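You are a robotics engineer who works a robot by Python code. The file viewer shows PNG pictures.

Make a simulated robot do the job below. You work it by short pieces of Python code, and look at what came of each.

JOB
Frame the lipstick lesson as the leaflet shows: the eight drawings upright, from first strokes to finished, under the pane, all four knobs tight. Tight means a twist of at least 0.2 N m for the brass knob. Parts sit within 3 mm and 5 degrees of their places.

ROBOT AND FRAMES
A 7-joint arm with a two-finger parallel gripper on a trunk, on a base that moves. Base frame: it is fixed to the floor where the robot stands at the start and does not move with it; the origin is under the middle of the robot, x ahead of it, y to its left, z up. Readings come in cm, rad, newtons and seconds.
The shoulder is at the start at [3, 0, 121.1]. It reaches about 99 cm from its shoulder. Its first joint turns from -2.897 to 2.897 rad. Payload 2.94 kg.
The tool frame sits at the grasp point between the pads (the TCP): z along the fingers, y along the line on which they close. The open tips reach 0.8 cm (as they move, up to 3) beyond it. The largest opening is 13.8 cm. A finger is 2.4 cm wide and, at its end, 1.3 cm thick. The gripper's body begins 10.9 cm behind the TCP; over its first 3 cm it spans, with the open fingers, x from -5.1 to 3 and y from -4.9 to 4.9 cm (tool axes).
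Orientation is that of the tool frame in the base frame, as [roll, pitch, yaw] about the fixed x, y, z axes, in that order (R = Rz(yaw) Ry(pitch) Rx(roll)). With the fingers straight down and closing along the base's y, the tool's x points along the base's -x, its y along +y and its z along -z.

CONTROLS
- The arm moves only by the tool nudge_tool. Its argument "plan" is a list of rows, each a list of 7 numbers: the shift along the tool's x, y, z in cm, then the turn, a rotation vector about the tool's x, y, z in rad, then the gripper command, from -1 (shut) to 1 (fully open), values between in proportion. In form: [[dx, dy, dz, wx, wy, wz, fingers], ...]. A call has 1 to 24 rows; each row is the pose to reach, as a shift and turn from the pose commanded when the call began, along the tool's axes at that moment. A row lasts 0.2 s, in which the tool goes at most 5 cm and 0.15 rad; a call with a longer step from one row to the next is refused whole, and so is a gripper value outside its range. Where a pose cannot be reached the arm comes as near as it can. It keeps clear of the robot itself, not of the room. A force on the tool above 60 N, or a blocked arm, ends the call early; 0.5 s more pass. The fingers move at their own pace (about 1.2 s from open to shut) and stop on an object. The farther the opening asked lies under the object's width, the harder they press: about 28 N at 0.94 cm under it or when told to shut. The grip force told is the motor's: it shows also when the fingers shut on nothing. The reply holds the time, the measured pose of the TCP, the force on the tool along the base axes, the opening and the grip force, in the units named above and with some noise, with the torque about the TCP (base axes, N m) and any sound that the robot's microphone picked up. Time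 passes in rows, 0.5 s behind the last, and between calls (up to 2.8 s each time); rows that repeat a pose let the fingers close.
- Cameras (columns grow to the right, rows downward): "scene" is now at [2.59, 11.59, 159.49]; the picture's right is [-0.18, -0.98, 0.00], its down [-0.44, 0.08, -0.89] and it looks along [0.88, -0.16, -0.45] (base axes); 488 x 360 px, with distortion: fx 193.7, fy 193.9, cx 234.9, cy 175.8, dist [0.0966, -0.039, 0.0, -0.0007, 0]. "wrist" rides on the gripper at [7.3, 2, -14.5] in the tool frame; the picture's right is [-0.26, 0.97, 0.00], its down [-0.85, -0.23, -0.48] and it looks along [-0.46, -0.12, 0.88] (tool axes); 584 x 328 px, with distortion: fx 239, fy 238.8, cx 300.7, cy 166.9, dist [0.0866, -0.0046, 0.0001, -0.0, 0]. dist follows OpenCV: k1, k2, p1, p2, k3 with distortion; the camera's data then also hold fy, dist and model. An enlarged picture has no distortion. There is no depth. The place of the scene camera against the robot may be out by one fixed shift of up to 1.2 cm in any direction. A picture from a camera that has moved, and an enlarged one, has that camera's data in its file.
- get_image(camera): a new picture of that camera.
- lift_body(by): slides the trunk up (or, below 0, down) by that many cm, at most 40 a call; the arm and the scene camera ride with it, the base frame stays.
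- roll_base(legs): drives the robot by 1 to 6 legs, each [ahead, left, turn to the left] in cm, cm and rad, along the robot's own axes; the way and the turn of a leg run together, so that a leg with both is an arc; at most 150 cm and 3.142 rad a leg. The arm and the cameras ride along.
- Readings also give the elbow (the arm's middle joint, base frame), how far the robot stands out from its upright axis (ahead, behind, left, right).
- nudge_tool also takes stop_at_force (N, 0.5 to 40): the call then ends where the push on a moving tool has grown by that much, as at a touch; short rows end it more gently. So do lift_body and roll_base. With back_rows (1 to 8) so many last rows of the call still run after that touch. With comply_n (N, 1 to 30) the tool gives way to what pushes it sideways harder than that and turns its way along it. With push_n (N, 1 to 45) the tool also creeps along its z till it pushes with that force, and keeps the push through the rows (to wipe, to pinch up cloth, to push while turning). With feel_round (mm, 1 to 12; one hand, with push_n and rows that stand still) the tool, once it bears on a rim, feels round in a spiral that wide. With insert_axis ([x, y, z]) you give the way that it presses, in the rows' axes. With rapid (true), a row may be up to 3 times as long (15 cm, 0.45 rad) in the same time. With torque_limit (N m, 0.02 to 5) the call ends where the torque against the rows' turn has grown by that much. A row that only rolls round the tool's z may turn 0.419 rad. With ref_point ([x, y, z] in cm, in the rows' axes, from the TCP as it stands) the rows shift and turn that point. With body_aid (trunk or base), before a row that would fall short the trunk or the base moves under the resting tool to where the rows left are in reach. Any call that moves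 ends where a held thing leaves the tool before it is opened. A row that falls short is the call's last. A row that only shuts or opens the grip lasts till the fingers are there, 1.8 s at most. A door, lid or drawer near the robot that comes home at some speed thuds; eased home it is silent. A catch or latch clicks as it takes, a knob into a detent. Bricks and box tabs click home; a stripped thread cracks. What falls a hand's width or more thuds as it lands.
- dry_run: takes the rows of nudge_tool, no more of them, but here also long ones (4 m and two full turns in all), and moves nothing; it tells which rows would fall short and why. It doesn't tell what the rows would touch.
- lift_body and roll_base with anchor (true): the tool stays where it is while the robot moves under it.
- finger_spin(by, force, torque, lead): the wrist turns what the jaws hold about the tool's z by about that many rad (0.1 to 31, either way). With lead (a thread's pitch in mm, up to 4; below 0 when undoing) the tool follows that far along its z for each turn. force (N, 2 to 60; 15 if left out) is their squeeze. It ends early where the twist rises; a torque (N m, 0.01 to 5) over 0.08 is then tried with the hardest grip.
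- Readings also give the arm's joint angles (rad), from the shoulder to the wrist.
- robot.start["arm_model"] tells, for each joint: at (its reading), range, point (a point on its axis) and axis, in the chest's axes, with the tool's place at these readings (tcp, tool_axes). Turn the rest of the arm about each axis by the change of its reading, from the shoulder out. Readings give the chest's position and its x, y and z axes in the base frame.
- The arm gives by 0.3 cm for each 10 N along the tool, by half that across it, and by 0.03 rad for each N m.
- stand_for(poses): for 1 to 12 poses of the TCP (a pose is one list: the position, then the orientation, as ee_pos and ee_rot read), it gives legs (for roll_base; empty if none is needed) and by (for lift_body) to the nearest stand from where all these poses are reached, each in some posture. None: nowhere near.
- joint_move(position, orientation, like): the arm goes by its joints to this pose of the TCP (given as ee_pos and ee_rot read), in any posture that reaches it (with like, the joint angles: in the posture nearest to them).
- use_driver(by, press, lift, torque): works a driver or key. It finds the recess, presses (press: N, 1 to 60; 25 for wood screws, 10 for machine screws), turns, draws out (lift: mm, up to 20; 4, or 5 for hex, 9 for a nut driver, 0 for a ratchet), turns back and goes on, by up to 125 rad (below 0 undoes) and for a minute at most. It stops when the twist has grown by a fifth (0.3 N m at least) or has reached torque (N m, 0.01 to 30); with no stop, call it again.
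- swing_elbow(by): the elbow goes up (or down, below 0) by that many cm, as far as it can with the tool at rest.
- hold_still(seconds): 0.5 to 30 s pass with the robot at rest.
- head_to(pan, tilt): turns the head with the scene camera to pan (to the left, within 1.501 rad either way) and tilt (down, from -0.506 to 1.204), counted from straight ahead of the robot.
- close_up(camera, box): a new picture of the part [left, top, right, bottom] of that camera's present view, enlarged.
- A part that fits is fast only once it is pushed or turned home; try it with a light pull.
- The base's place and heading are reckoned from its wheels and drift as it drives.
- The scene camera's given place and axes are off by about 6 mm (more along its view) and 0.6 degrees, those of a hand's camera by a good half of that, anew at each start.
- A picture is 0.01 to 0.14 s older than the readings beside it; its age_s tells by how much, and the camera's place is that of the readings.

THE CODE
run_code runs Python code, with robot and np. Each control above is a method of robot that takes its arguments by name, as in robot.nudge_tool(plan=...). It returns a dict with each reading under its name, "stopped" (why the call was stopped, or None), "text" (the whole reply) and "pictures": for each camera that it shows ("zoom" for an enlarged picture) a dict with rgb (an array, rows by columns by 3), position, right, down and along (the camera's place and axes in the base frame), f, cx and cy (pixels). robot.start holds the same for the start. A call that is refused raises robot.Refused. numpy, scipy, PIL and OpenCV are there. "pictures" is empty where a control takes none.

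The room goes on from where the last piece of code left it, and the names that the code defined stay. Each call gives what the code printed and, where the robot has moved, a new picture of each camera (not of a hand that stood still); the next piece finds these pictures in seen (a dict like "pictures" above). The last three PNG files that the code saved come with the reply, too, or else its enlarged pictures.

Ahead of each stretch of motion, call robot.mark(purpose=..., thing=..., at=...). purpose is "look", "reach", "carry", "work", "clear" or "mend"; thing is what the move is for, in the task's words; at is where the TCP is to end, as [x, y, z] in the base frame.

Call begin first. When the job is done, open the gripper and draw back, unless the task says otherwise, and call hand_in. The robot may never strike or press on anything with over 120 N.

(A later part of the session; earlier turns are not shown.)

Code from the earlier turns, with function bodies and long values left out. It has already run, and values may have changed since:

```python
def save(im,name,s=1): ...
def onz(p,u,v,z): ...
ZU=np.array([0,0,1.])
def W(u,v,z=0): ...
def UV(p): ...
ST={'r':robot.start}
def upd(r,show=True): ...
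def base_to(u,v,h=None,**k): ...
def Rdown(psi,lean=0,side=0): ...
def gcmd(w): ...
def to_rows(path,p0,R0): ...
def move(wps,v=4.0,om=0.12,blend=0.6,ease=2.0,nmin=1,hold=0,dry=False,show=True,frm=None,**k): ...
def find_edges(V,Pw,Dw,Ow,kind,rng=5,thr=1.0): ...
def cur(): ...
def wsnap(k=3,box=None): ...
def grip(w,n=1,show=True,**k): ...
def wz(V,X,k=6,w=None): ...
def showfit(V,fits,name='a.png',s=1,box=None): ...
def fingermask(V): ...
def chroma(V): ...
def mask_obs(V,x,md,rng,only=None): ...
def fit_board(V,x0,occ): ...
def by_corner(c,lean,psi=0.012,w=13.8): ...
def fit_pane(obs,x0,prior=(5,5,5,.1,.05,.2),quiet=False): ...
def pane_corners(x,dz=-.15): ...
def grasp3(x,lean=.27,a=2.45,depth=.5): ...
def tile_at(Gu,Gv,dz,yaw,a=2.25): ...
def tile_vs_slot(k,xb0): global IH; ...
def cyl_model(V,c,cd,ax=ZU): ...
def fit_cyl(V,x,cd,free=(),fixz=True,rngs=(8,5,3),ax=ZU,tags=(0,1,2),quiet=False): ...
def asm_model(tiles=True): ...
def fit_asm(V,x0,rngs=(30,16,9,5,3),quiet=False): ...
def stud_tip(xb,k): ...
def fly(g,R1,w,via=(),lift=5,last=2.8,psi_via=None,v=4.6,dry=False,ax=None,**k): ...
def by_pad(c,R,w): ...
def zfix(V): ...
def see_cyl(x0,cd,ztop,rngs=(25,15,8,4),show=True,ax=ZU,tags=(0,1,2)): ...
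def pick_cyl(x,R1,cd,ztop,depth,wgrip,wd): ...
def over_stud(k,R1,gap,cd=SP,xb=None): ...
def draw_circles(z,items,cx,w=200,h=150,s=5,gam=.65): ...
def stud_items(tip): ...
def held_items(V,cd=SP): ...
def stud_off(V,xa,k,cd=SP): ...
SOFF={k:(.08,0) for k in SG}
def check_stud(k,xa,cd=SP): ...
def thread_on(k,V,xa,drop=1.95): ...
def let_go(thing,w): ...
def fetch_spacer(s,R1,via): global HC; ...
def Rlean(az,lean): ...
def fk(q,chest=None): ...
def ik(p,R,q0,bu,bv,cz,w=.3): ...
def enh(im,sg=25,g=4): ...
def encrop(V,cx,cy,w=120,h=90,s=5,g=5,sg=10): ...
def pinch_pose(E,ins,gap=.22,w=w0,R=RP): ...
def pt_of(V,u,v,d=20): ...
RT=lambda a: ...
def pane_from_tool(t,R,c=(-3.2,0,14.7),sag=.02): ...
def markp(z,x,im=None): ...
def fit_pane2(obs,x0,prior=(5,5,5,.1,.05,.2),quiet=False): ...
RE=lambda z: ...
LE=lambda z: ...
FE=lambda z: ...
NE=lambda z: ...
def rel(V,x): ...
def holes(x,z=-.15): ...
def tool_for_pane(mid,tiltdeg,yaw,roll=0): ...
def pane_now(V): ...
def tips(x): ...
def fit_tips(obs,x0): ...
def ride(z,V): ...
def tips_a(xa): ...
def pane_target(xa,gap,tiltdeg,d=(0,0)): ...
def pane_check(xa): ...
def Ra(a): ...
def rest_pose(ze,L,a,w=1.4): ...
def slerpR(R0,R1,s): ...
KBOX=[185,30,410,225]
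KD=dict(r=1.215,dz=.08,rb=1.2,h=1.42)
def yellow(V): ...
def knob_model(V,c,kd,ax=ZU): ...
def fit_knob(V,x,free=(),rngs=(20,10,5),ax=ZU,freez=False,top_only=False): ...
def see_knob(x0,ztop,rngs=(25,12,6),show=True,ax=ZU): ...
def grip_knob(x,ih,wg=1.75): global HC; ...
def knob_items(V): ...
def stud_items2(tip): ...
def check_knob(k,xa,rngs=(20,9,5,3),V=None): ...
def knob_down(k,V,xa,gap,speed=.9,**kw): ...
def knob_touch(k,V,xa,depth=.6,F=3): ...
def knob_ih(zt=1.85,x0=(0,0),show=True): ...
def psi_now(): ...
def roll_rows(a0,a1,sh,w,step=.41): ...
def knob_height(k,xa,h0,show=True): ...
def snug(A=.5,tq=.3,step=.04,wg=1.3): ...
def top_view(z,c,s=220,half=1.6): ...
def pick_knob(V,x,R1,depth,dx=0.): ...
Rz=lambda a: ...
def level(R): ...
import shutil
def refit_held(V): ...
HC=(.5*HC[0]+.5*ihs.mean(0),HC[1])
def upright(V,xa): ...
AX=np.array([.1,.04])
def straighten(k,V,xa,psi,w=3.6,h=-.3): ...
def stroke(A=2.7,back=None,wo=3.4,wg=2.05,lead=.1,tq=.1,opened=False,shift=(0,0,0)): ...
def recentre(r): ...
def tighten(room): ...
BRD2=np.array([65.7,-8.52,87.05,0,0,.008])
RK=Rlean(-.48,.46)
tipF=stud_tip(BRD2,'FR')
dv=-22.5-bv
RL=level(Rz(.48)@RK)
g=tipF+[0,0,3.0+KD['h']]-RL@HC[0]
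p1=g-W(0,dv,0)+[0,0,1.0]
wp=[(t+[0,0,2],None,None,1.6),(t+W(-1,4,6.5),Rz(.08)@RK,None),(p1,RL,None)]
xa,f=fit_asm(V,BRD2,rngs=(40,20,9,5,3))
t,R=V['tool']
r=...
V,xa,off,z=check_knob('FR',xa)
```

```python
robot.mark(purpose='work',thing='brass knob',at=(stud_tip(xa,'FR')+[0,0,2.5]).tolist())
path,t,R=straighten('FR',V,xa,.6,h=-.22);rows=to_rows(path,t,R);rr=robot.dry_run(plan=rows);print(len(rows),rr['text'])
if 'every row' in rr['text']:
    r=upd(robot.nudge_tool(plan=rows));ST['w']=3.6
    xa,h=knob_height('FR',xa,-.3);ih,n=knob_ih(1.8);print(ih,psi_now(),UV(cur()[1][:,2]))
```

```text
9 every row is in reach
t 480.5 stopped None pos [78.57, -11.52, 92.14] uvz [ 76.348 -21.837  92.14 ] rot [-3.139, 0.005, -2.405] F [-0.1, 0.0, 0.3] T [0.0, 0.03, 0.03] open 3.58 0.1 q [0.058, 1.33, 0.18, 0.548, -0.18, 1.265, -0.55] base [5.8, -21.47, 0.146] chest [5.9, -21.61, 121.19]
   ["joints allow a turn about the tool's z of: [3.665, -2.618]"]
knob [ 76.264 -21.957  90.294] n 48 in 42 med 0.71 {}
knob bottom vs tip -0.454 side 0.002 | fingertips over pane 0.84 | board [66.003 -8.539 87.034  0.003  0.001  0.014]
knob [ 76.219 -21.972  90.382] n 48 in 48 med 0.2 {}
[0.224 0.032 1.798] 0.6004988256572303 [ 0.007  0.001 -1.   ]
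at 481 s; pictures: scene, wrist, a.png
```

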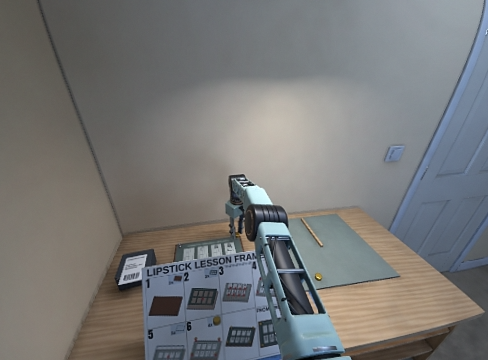

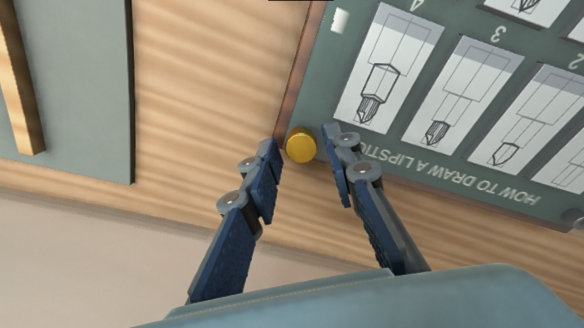

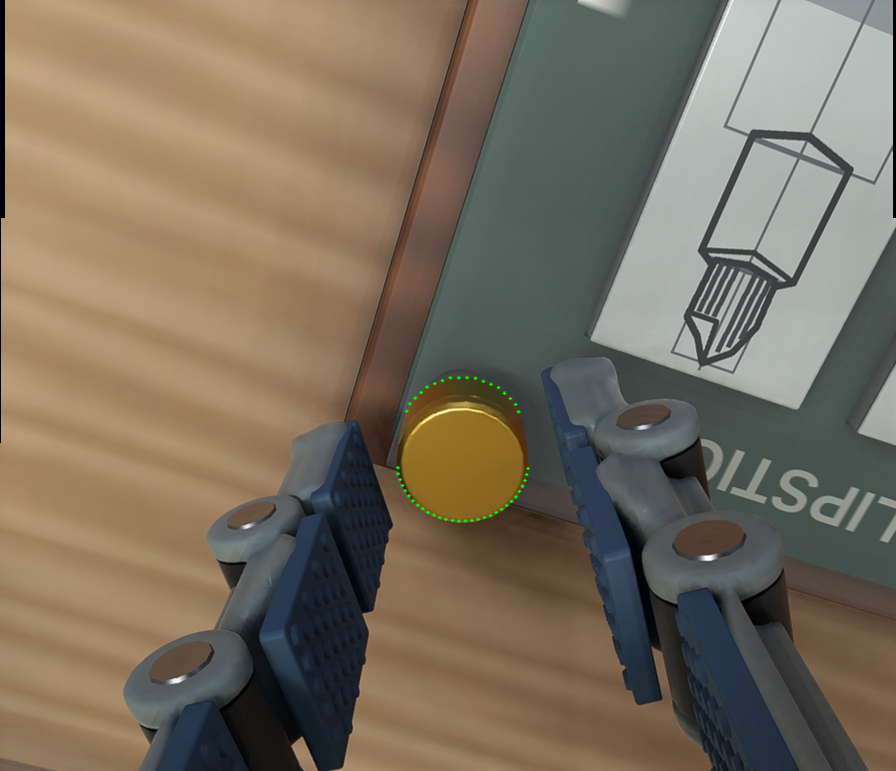

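```python
sh=[float(ih[0]-AX[0]),float(ih[1]-AX[1]),0];back=2.7-psi_now()
r=upd(robot.nudge_tool(plan=[[*sh,0,0,-.14,gcmd(3.6)]]+roll_rows(-.14,-back,sh,3.6)),False)
ih,n=knob_ih(1.8);print(ih,psi_now(),r['stopped'],r['joint angles'])
if np.hypot(*(ih[:2]-AX))<.2:
    tb=r['time_s'];r=upd(robot.finger_spin(by=30,force=14,torque=.24,lead=1.0));ST['w']=r['opening'];print(r['time_s']-tb)
    xa,h=knob_height('FR',xa,-.7);print(psi_now())
```

```text
knob [ 76.497 -22.077  90.427] n 48 in 48 med 0.24 {}
[0.096 0.057 1.8  ] 2.7008501101193643 None [0.12, 1.351, 0.421, 0.543, -0.422, 1.29, -2.588]
t 549.8 stopped None pos [78.39, -11.55, 91.88] uvz [ 76.166 -21.843  91.88 ] rot [3.141, 0.005, 0.55] F [-1.1, 0.1, -0.1] T [-0.01, -0.02, 0.0] open 3.77 0.1 q [-0.07, 1.361, -0.316, 0.51, 0.318, 1.299, 2.649] base [5.8, -21.47, 0.146] chest [5.9, -21.61, 121.19]
   ['mean force: [-0.13, 0.07, -0.15]', 'fingers rolled: 24.26', 'strokes: 8']
67.19999999999993
knob [ 76.62  -21.87   90.081] n 48 in 46 med 0.46 {}
knob bottom vs tip -0.538 side 0.004 | fingertips over pane 0.39 | board [66.397 -8.44  87.175  0.     0.     0.011]
3.556995244285219
at 550 s; pictures: scene, wrist, a.png
```

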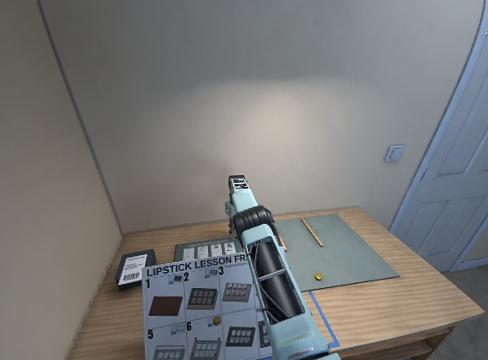

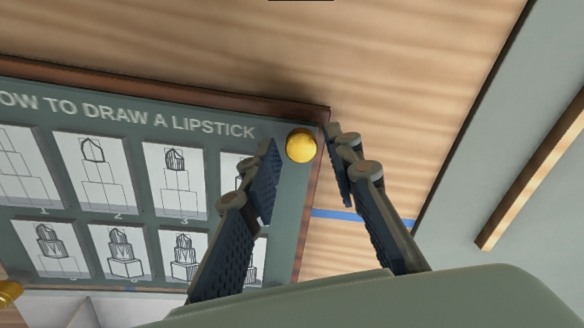

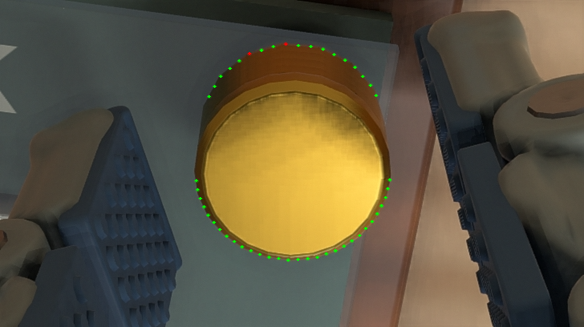

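```python
print(r['text'])
ih,n=knob_ih(1.75);print(ih)
r=stroke(A=2.6,back=3.0,opened=True,wo=3.77,shift=(0,0,-.03))
print(psi_now(),r['text'].split('\n')[-1])
xa,h=knob_height('FR',xa,-.7)
```

```text
time_s: 549.8
ee_pos: [78.39, -11.55, 91.88]
ee_rot: [3.141, 0.005, 0.55]
ft_force: [-1.1, 0.1, -0.1]
mean force: [-0.13, 0.07, -0.15]
ft_torque: [-0.01, -0.02, 0.0]
opening: 3.77
gripper_force: 0.1
joint angles: [-0.07, 1.361, -0.316, 0.51, 0.318, 1.299, 2.649]
elbow: [44.28, -14.56, 125.41]
trunk travel left (down, up): [-43.2, 2.2]
robot x, y, heading: [5.8, -21.47, 0.146]
stands out: [83.0, 28.3, 28.3, 28.3]
chest position: [5.9, -21.61, 121.19]
chest axes: [[0.9893, 0.1458, 0.0], [-0.1458, 0.9893, 0.0], [0.0, 0.0, 1.0]]
head pan, tilt: [-0.178, 0.468]
fingers rolled: 24.26
strokes: 8
knob [ 76.665 -21.864  90.169] n 48 in 48 med 0.33 {}
[0.195 0.046 1.749]
554.5 18 None [ 76.22  -21.971  91.78 ] F [-0.5, -0.1, 0.3] T [0.01, -0.02, 0.05] 2.47 9.6 q7 2.257 elbow [ 41.781 -20.572 125.76 ] []
3.956717099339479 head pan, tilt: [-0.178, 0.468]
knob [ 76.426 -21.905  89.893] n 48 in 44 med 0.54 {}
knob bottom vs tip -0.531 side -0.018 | fingertips over pane 0.38 | board [66.208 -8.467 86.976 -0.001  0.     0.011]
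at 554 s; pictures: scene, wrist, a.png
```

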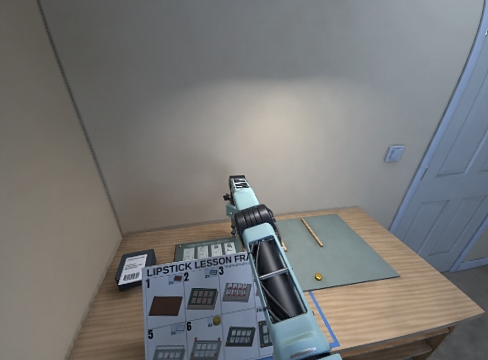

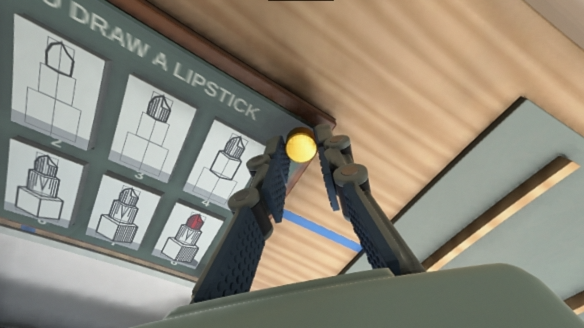

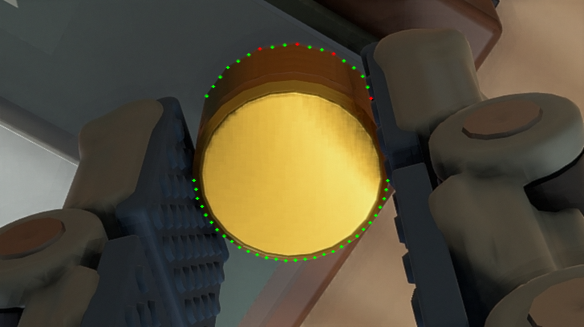

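```python
best=tighten(.7);print(best,psi_now(),r['joint angles'])
```

```text
t 561.4 stopped None pos [78.46, -11.62, 91.78] uvz [ 76.226 -21.922  91.78 ] rot [3.141, -0.002, 0.467] F [0.4, -0.5, -0.4] T [-0.01, 0.04, 0.11] open 2.54 27.8 q [-0.077, 1.342, -0.328, 0.553, 0.335, 1.272, 2.721] base [5.8, -21.47, 0.146] chest [5.9, -21.61, 121.19]
   ['mean force: [0.3, -0.41, 0.28]', "joints allow a turn about the tool's z of: [0.349, -5.934]"]
turned 0.48326586565715823
562.1 [-0.02, 0.01, 0.15] 2.5 27.8 None
562.7 [-0.01, -0.01, 0.12] 2.5 28.3 None
563.3 [0.01, 0.0, 0.07] 2.5 27.7 None
563.9 [0.0, 0.0, 0.08] 2.45 27.0 None
0.15 3.2687501573976507 [-0.059, 1.347, -0.271, 0.532, 0.276, 1.283, 2.257]
at 564 s; pictures: scene, wrist
```

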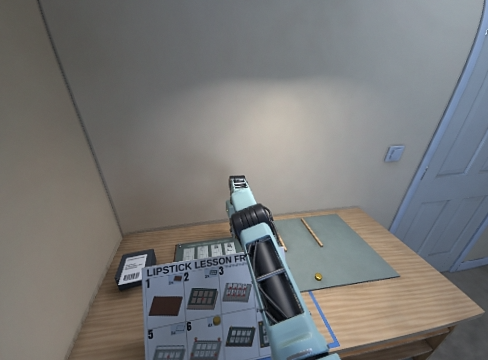

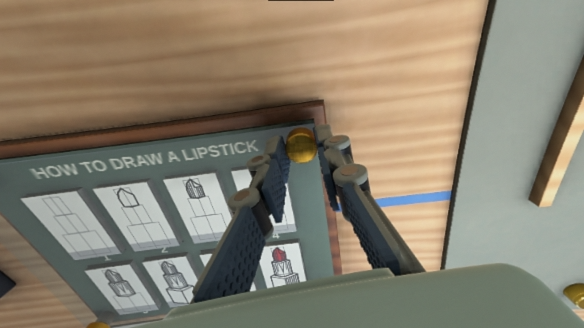

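```python
for i in range(3):
    r=upd(robot.nudge_tool(plan=[[0,0,0,0,0,.02,-1],[0,0,0,0,0,.04,-1]]),False);print(r['time_s'],r['ft_torque'],r['opening'],r['gripper_force'],r['stopped'],r['joint angles'][6])
    if r['ft_torque'][2]>=.24: break
```

```text
564.5 [0.03, 0.0, 0.1] 2.45 26.7 None 2.953
565.1 [0.0, 0.01, 0.17] 2.44 26.7 None 2.991
565.8 [0.03, 0.03, 0.11] 2.44 26.6 None 3.004
at 566 s; pictures: scene, wrist
```

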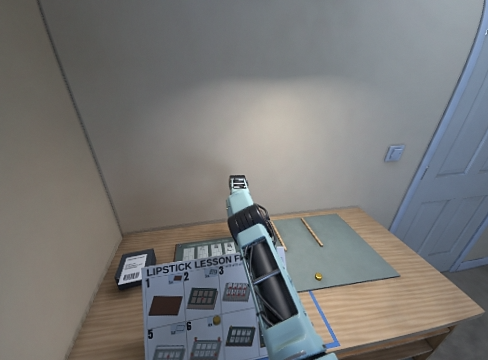

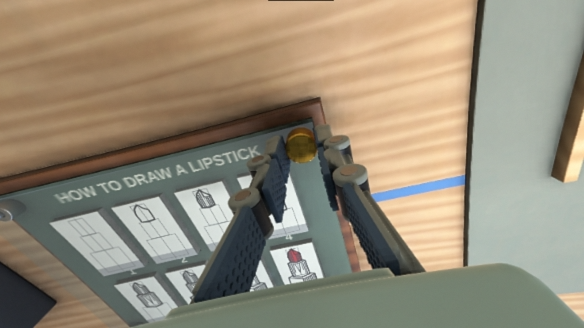

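```python
def knob_phase(x0,show=False):
    V=wsnap(k=4,box=KBOX);z=wz(V,W(*x0)-[0,0,.6]);Y=yellow(z);x=np.array(x0,float)
    import io,contextlib
    with contextlib.redirect_stdout(io.StringIO()): x,n,f=fit_knob(z,x,rngs=(25,10,5))
    c=W(*x)-[0,0,KD['h']];d=z['position']-c;a0=np.arctan2(d[1],d[0]);an=a0+np.radians(np.linspace(-58,58,90));e=np.c_[np.cos(an),np.sin(an),0*an]
    m,nn,ok=find_edges(Y,c+KD['rb']*e,np.cross(ZU,e),e,-1,5,thr=2)
    P=np.array([onz(z,*q,c[2]) for q in m[ok]])-c;rr=np.hypot(P[:,0],P[:,1]);aa=np.arctan2(P[:,1],P[:,0])
    A=np.c_[np.ones(len(aa)),np.cos(aa),np.sin(aa),np.cos(16*aa),np.sin(16*aa)];co=np.linalg.lstsq(A,rr,rcond=None)[0]
    ph=np.arctan2(co[4],co[3])/16;t,R=z['tool'];ty=np.arctan2(R[1,1],R[0,1]);per=np.pi/8
    relp=(ty-(ph+per/2)+per/2)%per-per/2
    if show: save(z['rgb'],'a.png',2)
    return ph%per,relp,np.hypot(co[3],co[4]),R.T@(W(*x)-t)
xk=UV(cur()[0]+cur()[1]@np.array([.15,.04,1.8]))
print(knob_phase(xk))
r=upd(robot.nudge_tool(plan=[[0,0,0,0,0,0,gcmd(3.4)]]+roll_rows(0,-6*np.pi/8,(0,0,0),3.4)),False);ST['w']=3.4
print(psi_now(),r['joint angles'],knob_phase(xk,True))
xa,h=knob_height('FR',xa,-.7,show=False)
```

```text
(np.float64(0.07709006969383873), np.float64(-0.12932567109768534), np.float64(0.005289635320779059), array([0.159, 0.031, 1.8  ]))
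5.506784686654677 [-0.038, 1.339, -0.183, 0.538, 0.185, 1.274, 0.73] (np.float64(0.07670059989639062), np.float64(-0.13105490996196067), np.float64(0.009345274095482626), array([0.262, 0.103, 1.617]))
knob [ 76.166 -21.769  89.903] n 48 in 43 med 0.37 {}
knob bottom vs tip -0.728 side -0.079 | fingertips over pane 0.37 | board [65.974 -8.329 86.842 -0.011  0.     0.009]
at 568 s; pictures: scene, wrist, a.png
```

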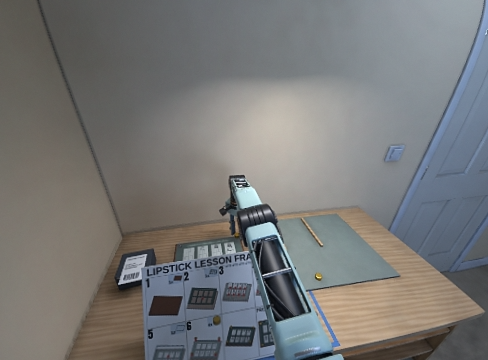

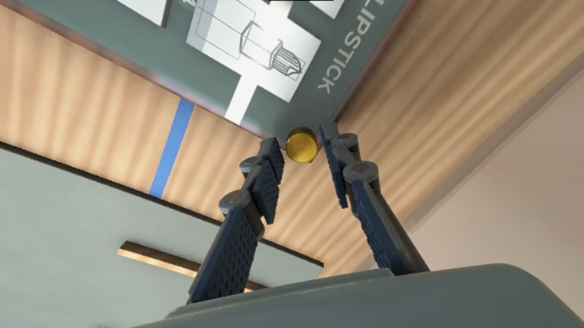

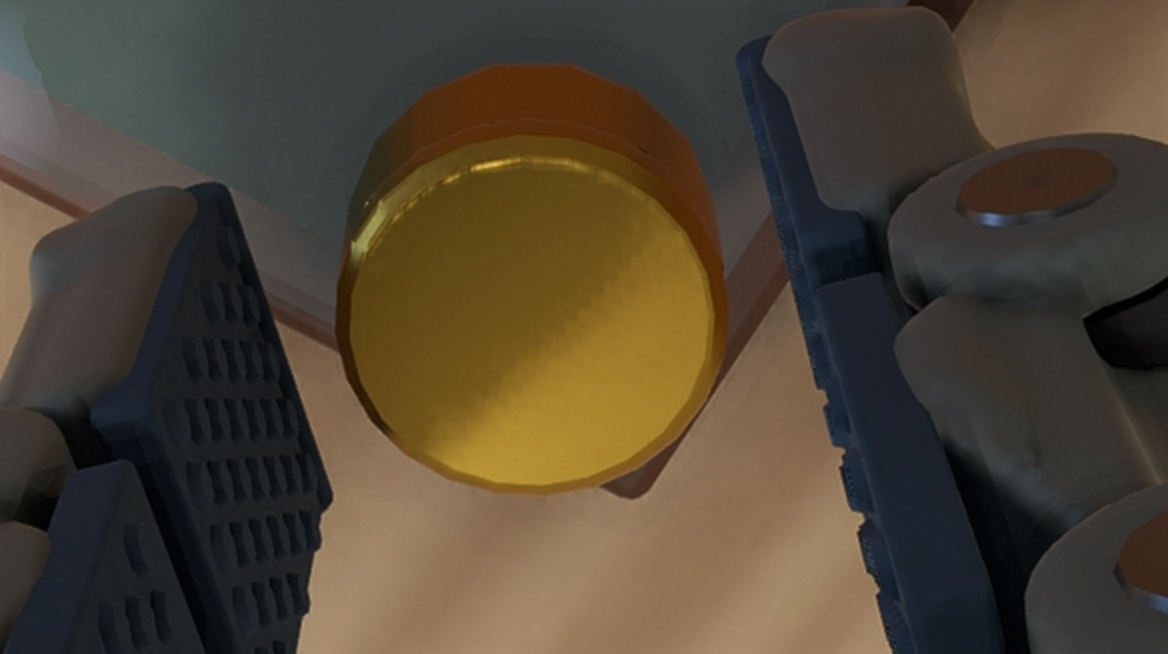

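```python
xk=UV(cur()[0]+cur()[1]@np.array([.2,.08,1.75]))
r=grip(0,show=False);print(r['ft_force'],r['ft_torque'],r['opening'],r['gripper_force'],knob_phase(xk))
for i in range(5):
    r=upd(robot.nudge_tool(plan=[[0,0,0,0,0,.03,-1],[0,0,0,0,0,.06,-1]]),False);ph=knob_phase(xk,True)
    print(r['time_s'],r['ft_force'],r['ft_torque'],r['opening'],r['gripper_force'],'phase %.3f rel %.3f'%ph[:2],ph[3])
    if r['ft_torque'][2]>=.24: break
```

```text
[-0.4, 0.3, -0.4] [0.0, -0.06, 0.05] 2.47 28.2 (np.float64(0.07143785229760868), np.float64(-0.12609739023023014), np.float64(0.006102265814723762), array([0.179, 0.036, 1.759]))
569.6 [0.8, -0.9, 0.2] [-0.02, -0.01, 0.27] 2.47 27.9 phase 0.088 rel -0.192 [0.118 0.019 1.903]
at 570 s; pictures: scene, wrist, a.png
```

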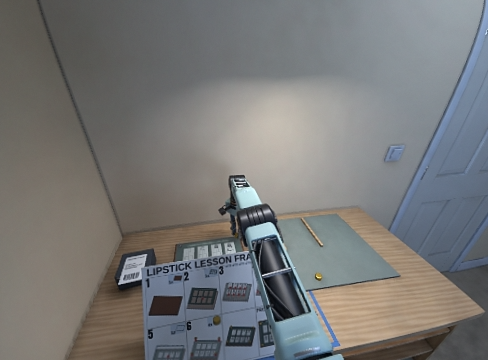

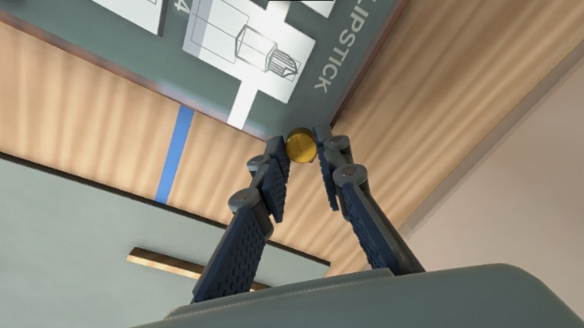

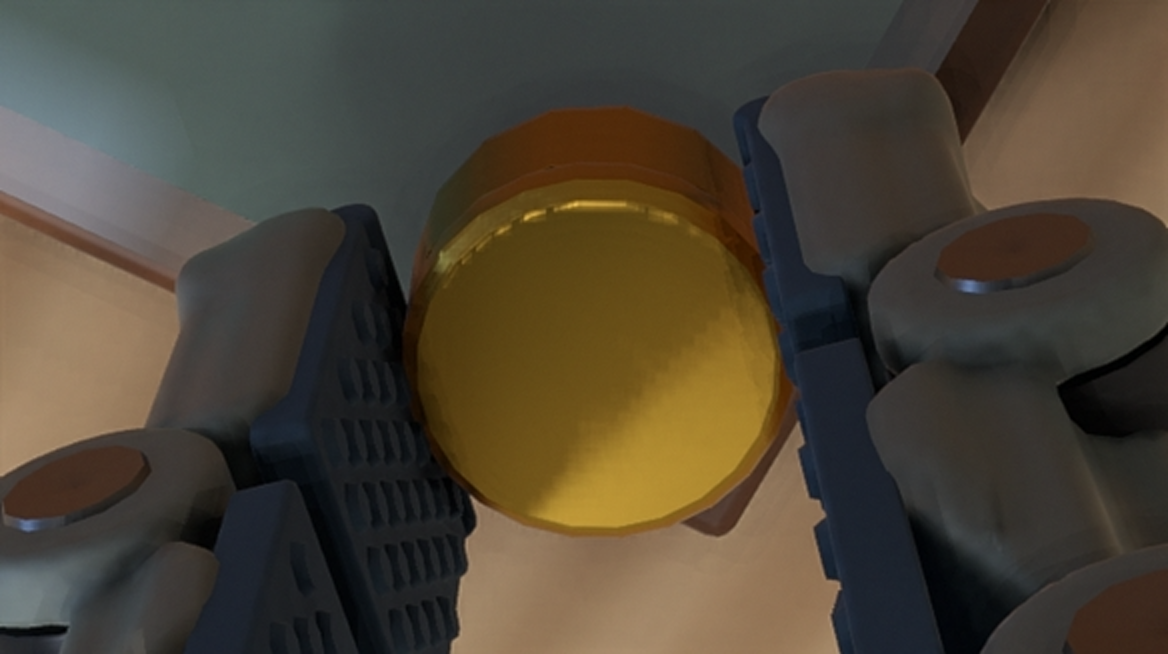

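```python
r=upd(robot.hold_still(seconds=.5),False);print(r['ft_torque'])
BRD2=np.array([66.05,-8.45,87.05,0,0,.010])
K1=np.array([52.2,-51.2,87.35]);RK=Rdown(.6);g=by_pad(W(*K1)+[0,0,1.5],RK,4.2);via=[W(68,-38,97)]
rr=fly(g-[0,0,2.5],RK,4.2,via=via,lift=4,dry=True)
if 'every row' in rr['text']:
    r=let_go('brass knob',4.0)
    robot.mark(purpose='reach',thing='brass knob',at=by_pad(W(*K1)-[0,0,1.05],RK,2.4).tolist())
    r=fly(g,RK,4.2,via=via,lift=4)
    V,x,ih,n=see_knob(K1,87.35,rngs=(30,16,8,5));print(ih)
```

```text
[-0.03, -0.03, 0.23]
15 rows; every row is in reach
t 574.2 stopped None pos [58.51, -43.83, 91.6] uvz [ 52.181 -51.202  91.6  ] rot [-3.14, -0.001, -2.41] F [0.7, 0.1, -0.1] T [0.0, 0.03, 0.03] open 4.19 0.0 q [0.614, 0.833, 0.058, 1.59, -0.066, 0.721, -1.112] base [5.8, -21.47, 0.146] chest [5.97, -21.56, 121.11]
   ["joints allow a turn about the tool's z of: [4.887, -2.443]"]
knob [ 51.955 -51.348  87.339] n 48 in 48 med 0.25 {}
[0.224 0.184 4.239]
at 574 s; pictures: scene, wrist, a.png
```

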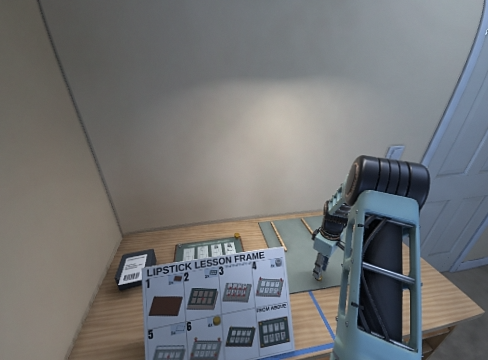

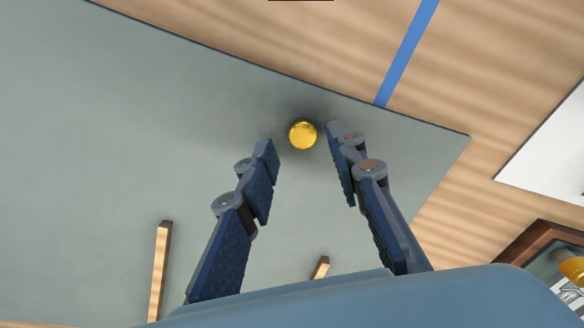

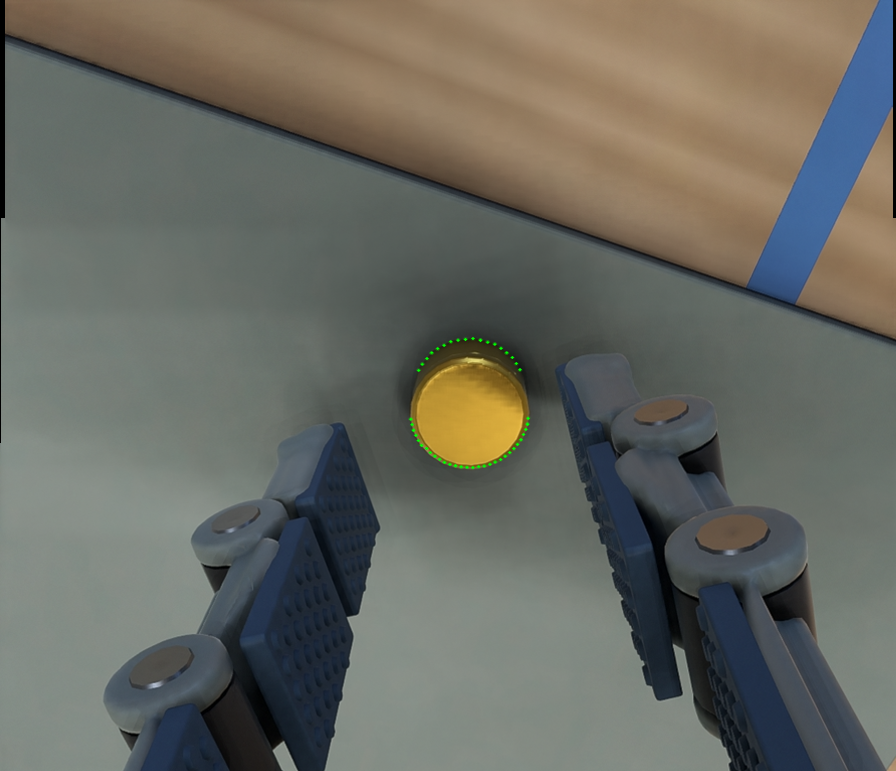

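```python
ok=pick_knob(V,x,RK,1.05,.1);print(ok,HC)
if ok:
    t,R=cur();bu,bv,_=UV(np.r_[ST['r']['robot x, y, heading'][:2],0]);dv=-0.5-bv;print(bu,bv,dv)
    RL=level(Rdown(2.65));tipL=stud_tip(BRD2,'FL')
    g=tipL+[0,0,3.2+KD['h']]-RL@HC[0];p1=g-W(0,dv,0);print(UV(p1))
    wp=[(t+[0,0,2],None,None,1.6),(t+W(2,1.5,6.5),Rdown(.85),None),(W(68,-33,97),Rdown(2.0),None),(p1,RL,None)]
    rr=move(wp+[(p1-[0,0,4],RL,None)],v=4.6,om=.145,dry=True)
    if 'every row' in rr['text']:
        robot.mark(purpose='carry',thing='brass knob',at=(g-[0,0,3.5]).tolist())
        r=move(wp,v=4.6,om=.145)
        r=base_to(3.4,-0.5)
        V=wsnap();xa,f=fit_asm(V,BRD2,rngs=(40,20,9,5,3));showfit(V,[f]);shutil.copy('a.png','b.png')
        V,xa,off,z=check_knob('FL',xa,V=V)
```

```text
t 575.7 stopped None pos [58.3, -43.78, 89.03] uvz [ 51.98  -51.124  89.03 ] rot [3.137, 0.006, -2.409] F [0.2, 0.9, -1.0] T [0.0, 0.0, 0.0] open 4.19 0.1 q [0.621, 0.88, 0.061, 1.588, -0.065, 0.679, -1.117] base [5.8, -21.47, 0.146] chest [5.96, -21.56, 121.11]
   ["joints allow a turn about the tool's z of: [4.887, -2.443]"]
knob [ 51.865 -51.363  87.404] n 48 in 48 med 0.21 {}
before shutting [ 0.129 -0.018  1.733]
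opening 2.51 16.7
knob [ 51.798 -51.11   87.367] n 48 in 47 med 0.28 {}
held [0.116 0.035 1.73 ]
True (array([0.116, 0.035, 1.73 ]), array([-0.004,  0.003, -1.   ]))
2.9016785498756086 -22.04951613059098 21.54951613059098
[ 76.009 -16.338  95.59 ]
19 rows; every row is in reach
t 581.2 stopped None pos [77.36, -6.19, 95.66] uvz [ 75.856 -16.394  95.66 ] rot [3.138, 0.005, -0.363] F [0.3, -0.5, -0.2] T [0.0, -0.01, -0.02] open 2.51 16.5 q [0.052, 1.316, 0.492, 0.529, -0.489, 1.363, -2.436] base [5.8, -21.47, 0.146] chest [5.96, -21.55, 121.11]
   ["joints allow a turn about the tool's z of: [5.585, -0.524]"]
t 583.8 stopped None pos [75.32, 14.22, 95.7] uvz [76.541  4.106 95.7  ] rot [3.14, 0.005, -0.366] F [-0.5, -0.5, -1.5] T [0.03, -0.01, 0.02] open 2.51 16.6 q [0.054, 1.316, 0.494, 0.531, -0.487, 1.361, -2.443] base [3.84, -0.58, 0.134] chest [3.63, -0.54, 121.16]
assembly [66.244 -7.858 86.916] [0.0008, -0.0002, 0.0109] n 191 in 171 med 0.26
offset [ 0.429 -1.581  3.219] in tool [ 1.12   1.177 -3.226] tilt [-0.004  0.003 -1.   ]
at 584 s; pictures: scene, wrist, b.png, a.png
```

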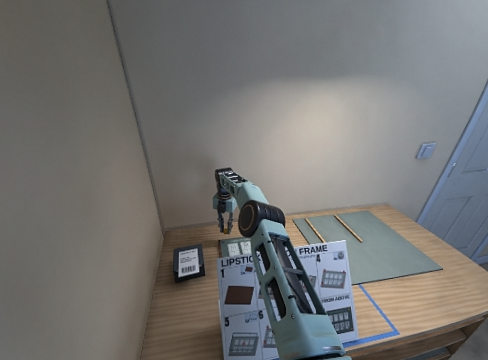

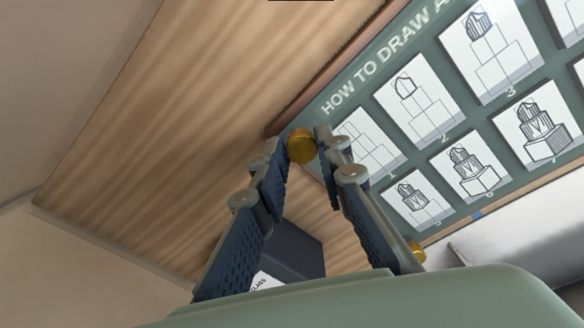

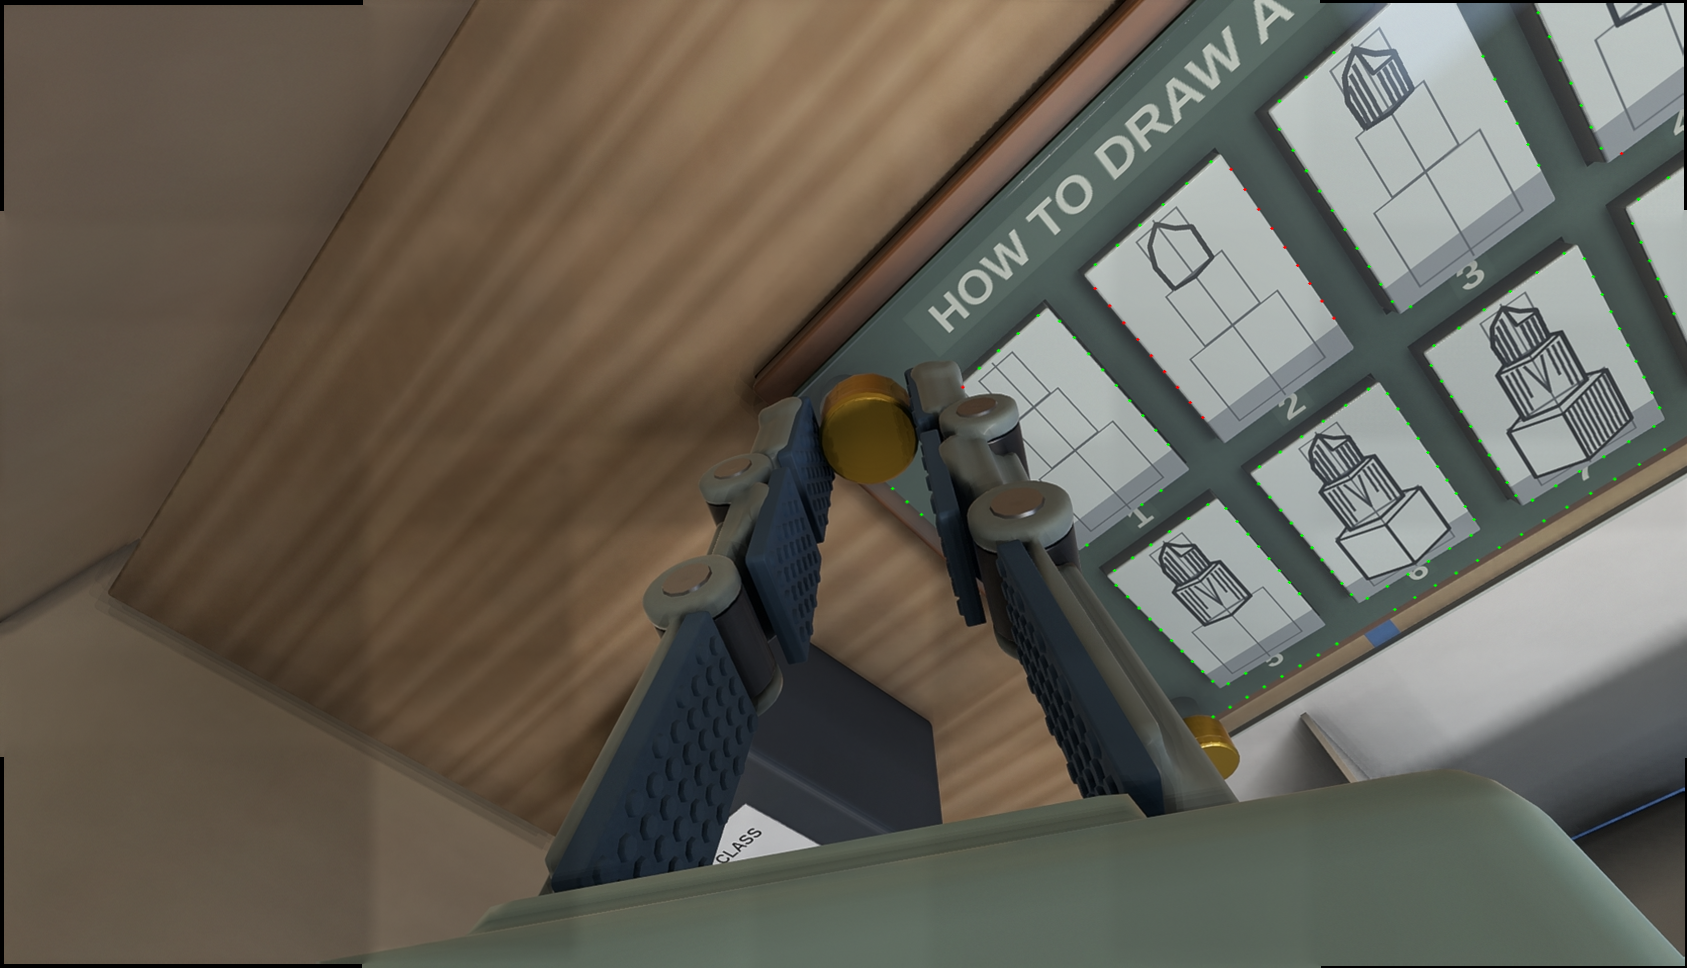

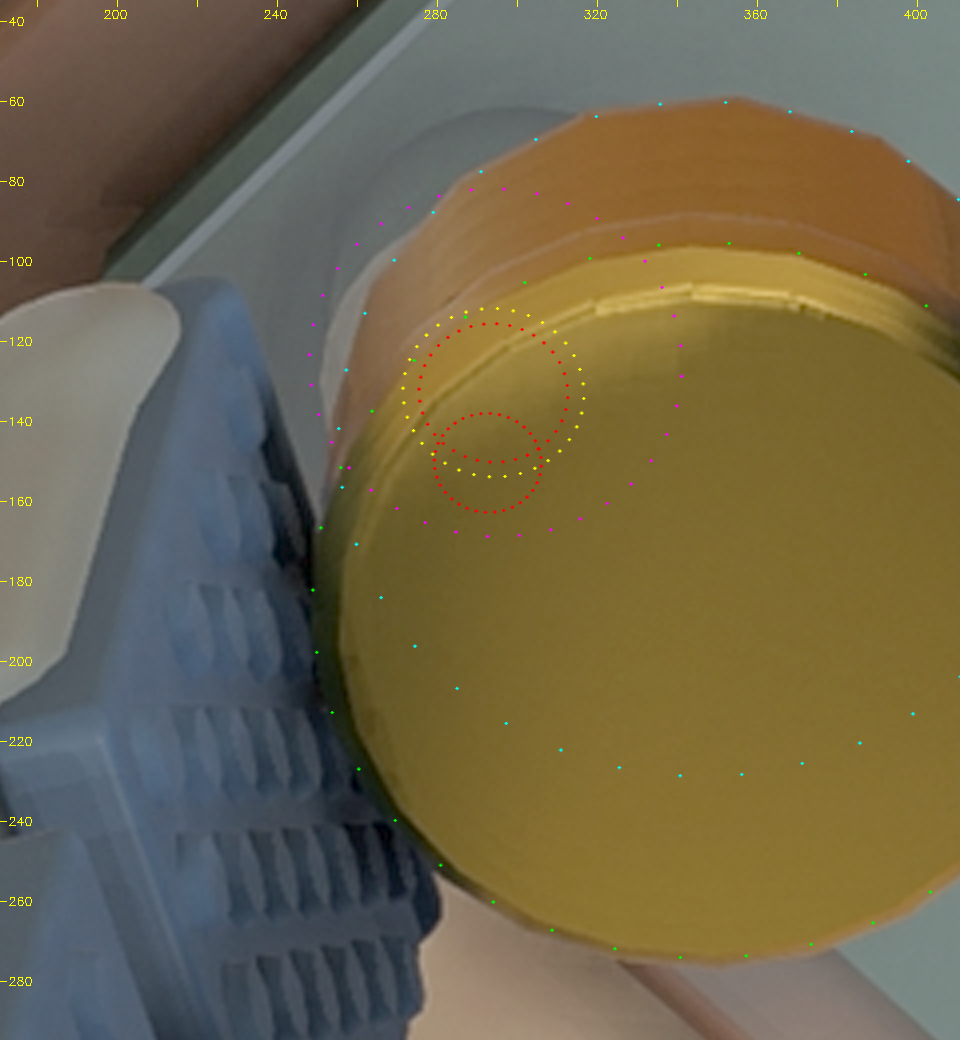

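```python
SOFF['FL']=(.07,-.04)
R1=upright(V,xa);g=stud_tip(xa,'FL')+[0,0,2.9+KD['h']]-R1@HC[0]
r=move([(g,R1,None,.9)],ease=1,frm=V['tool'])
V,xa,off,z=check_knob('FL',xa)
```

```text
t 584.8 stopped None pos [74.47, 15.84, 95.35] uvz [75.913  5.825 95.35 ] rot [3.14, 0.005, -0.366] F [0.8, 0.1, -0.7] T [0.04, 0.01, -0.03] open 2.51 16.8 q [0.047, 1.29, 0.492, 0.602, -0.487, 1.323, -2.405] base [3.84, -0.54, 0.134] chest [3.63, -0.49, 121.16]
   ["joints allow a turn about the tool's z of: [5.585, -0.698]"]
assembly [66.239 -7.83  86.999] [-0.0017, 0.0, 0.0113] n 174 in 154 med 0.27
offset [-0.08   0.031  2.877] in tool [-0.096  0.018 -2.876] tilt [-0.004 -0.    -1.   ]
at 585 s; pictures: scene, wrist, a.png
```

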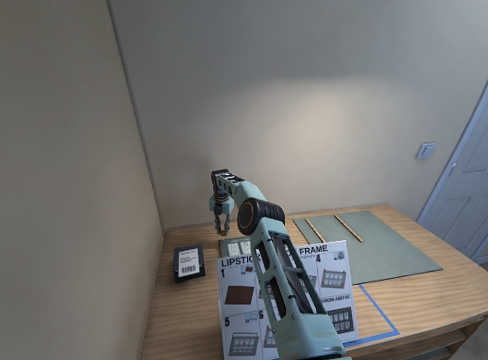

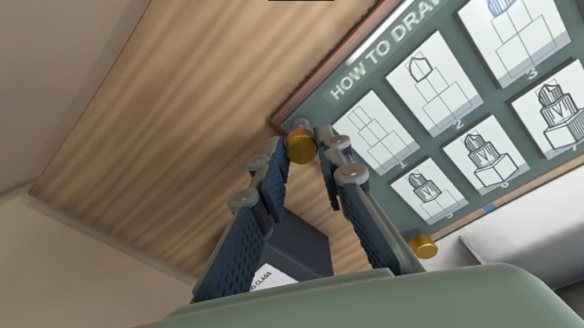

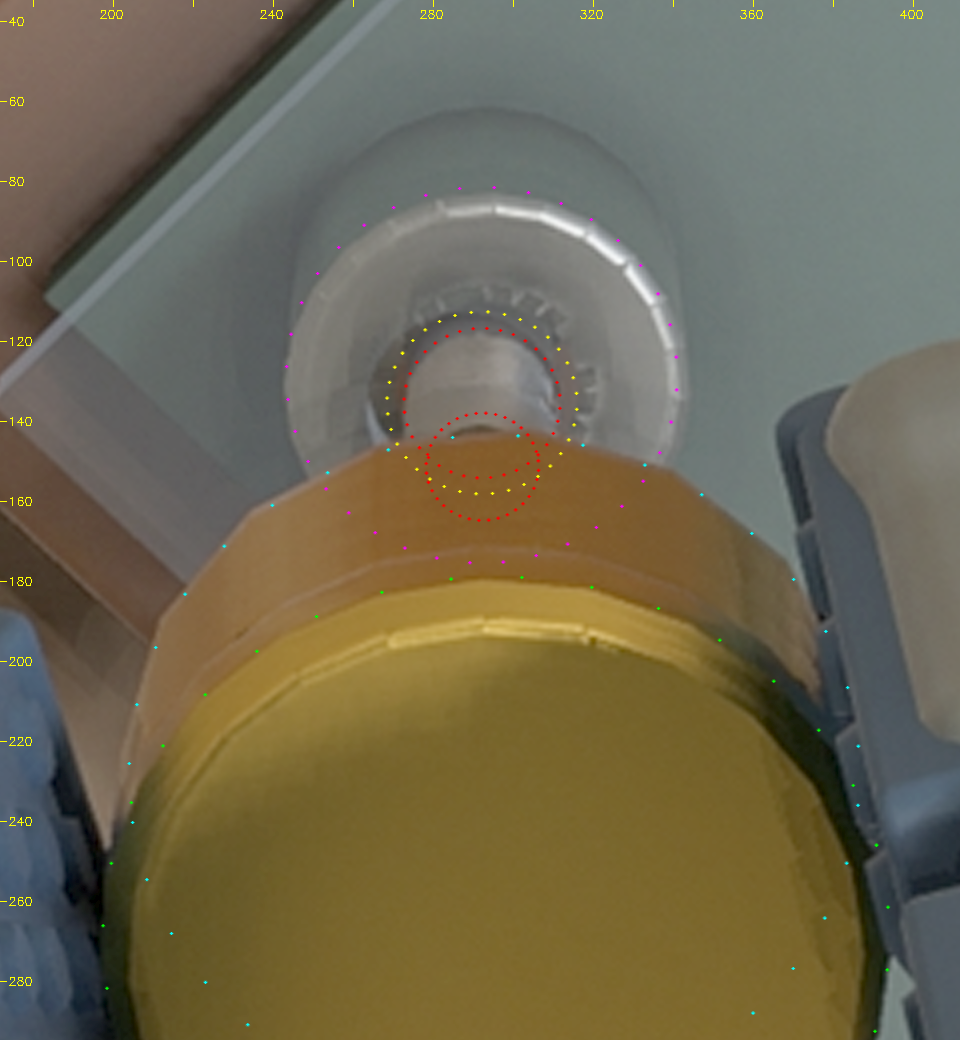

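```python
SOFF['FL']=(.04,-.025)
r=knob_down('FL',V,xa,.4,speed=1.0,stop_at_force=4)
V,xa,off,z=check_knob('FL',xa);shutil.copy('a.png','b.png')
if not r['stopped'] and np.hypot(off[0],off[1])<.3 and off[2]>.15:
    r=knob_touch('FL',V,xa,depth=.55,F=3)
    V,xa,off,z=check_knob('FL',xa)
```

```text
t 586.3 stopped None pos [74.69, 15.94, 92.96] uvz [76.144  5.895 92.96 ] rot [3.138, 0.005, -0.366] F [0.3, 0.0, -0.4] T [0.0, 0.0, 0.01] open 2.51 16.7 q [0.04, 1.335, 0.485, 0.576, -0.489, 1.3, -2.41] base [3.84, -0.54, 0.134] chest [3.63, -0.49, 121.16]
   ["joints allow a turn about the tool's z of: [5.585, -0.698]"]
assembly [66.156 -7.986 86.995] [-0.0001, 0.0008, 0.0114] n 134 in 117 med 0.22
offset [0.138 0.057 0.446] in tool [ 0.091 -0.116 -0.447] tilt [-0.006  0.002 -1.   ]
t 588.3 stopped stopped in row 7: the force on the tool changed by as much as was asked; the commanded pose now lies on the row's line, as far along as the tool got pos [74.58, 15.84, 92.25] uvz [76.022  5.81  92.25 ] rot [3.131, 0.004, -0.367] F [0.1, 1.5, 1.1] T [0.0, 0.0, -0.02] open 2.51 17.2 q [0.037, 1.342, 0.48, 0.583, -0.494, 1.29, -2.405] base [3.84, -0.54, 0.134] chest [3.59, -0.44, 121.23]
   ["joints allow a turn about the tool's z of: [5.585, -0.698]", "stopped in row 7: the force on the tool changed by as much as was asked; the commanded pose now lies on the row's line, as far along as the tool got"]
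assembly [66.263 -7.901 87.088] [0.0006, 0.001, 0.0126] n 140 in 121 med 0.23
offset [ 0.035 -0.02  -0.239] in tool [ 0.041 -0.001  0.239] tilt [-0.007 -0.006 -1.   ]
at 588 s; pictures: scene, wrist, b.png, a.png
```

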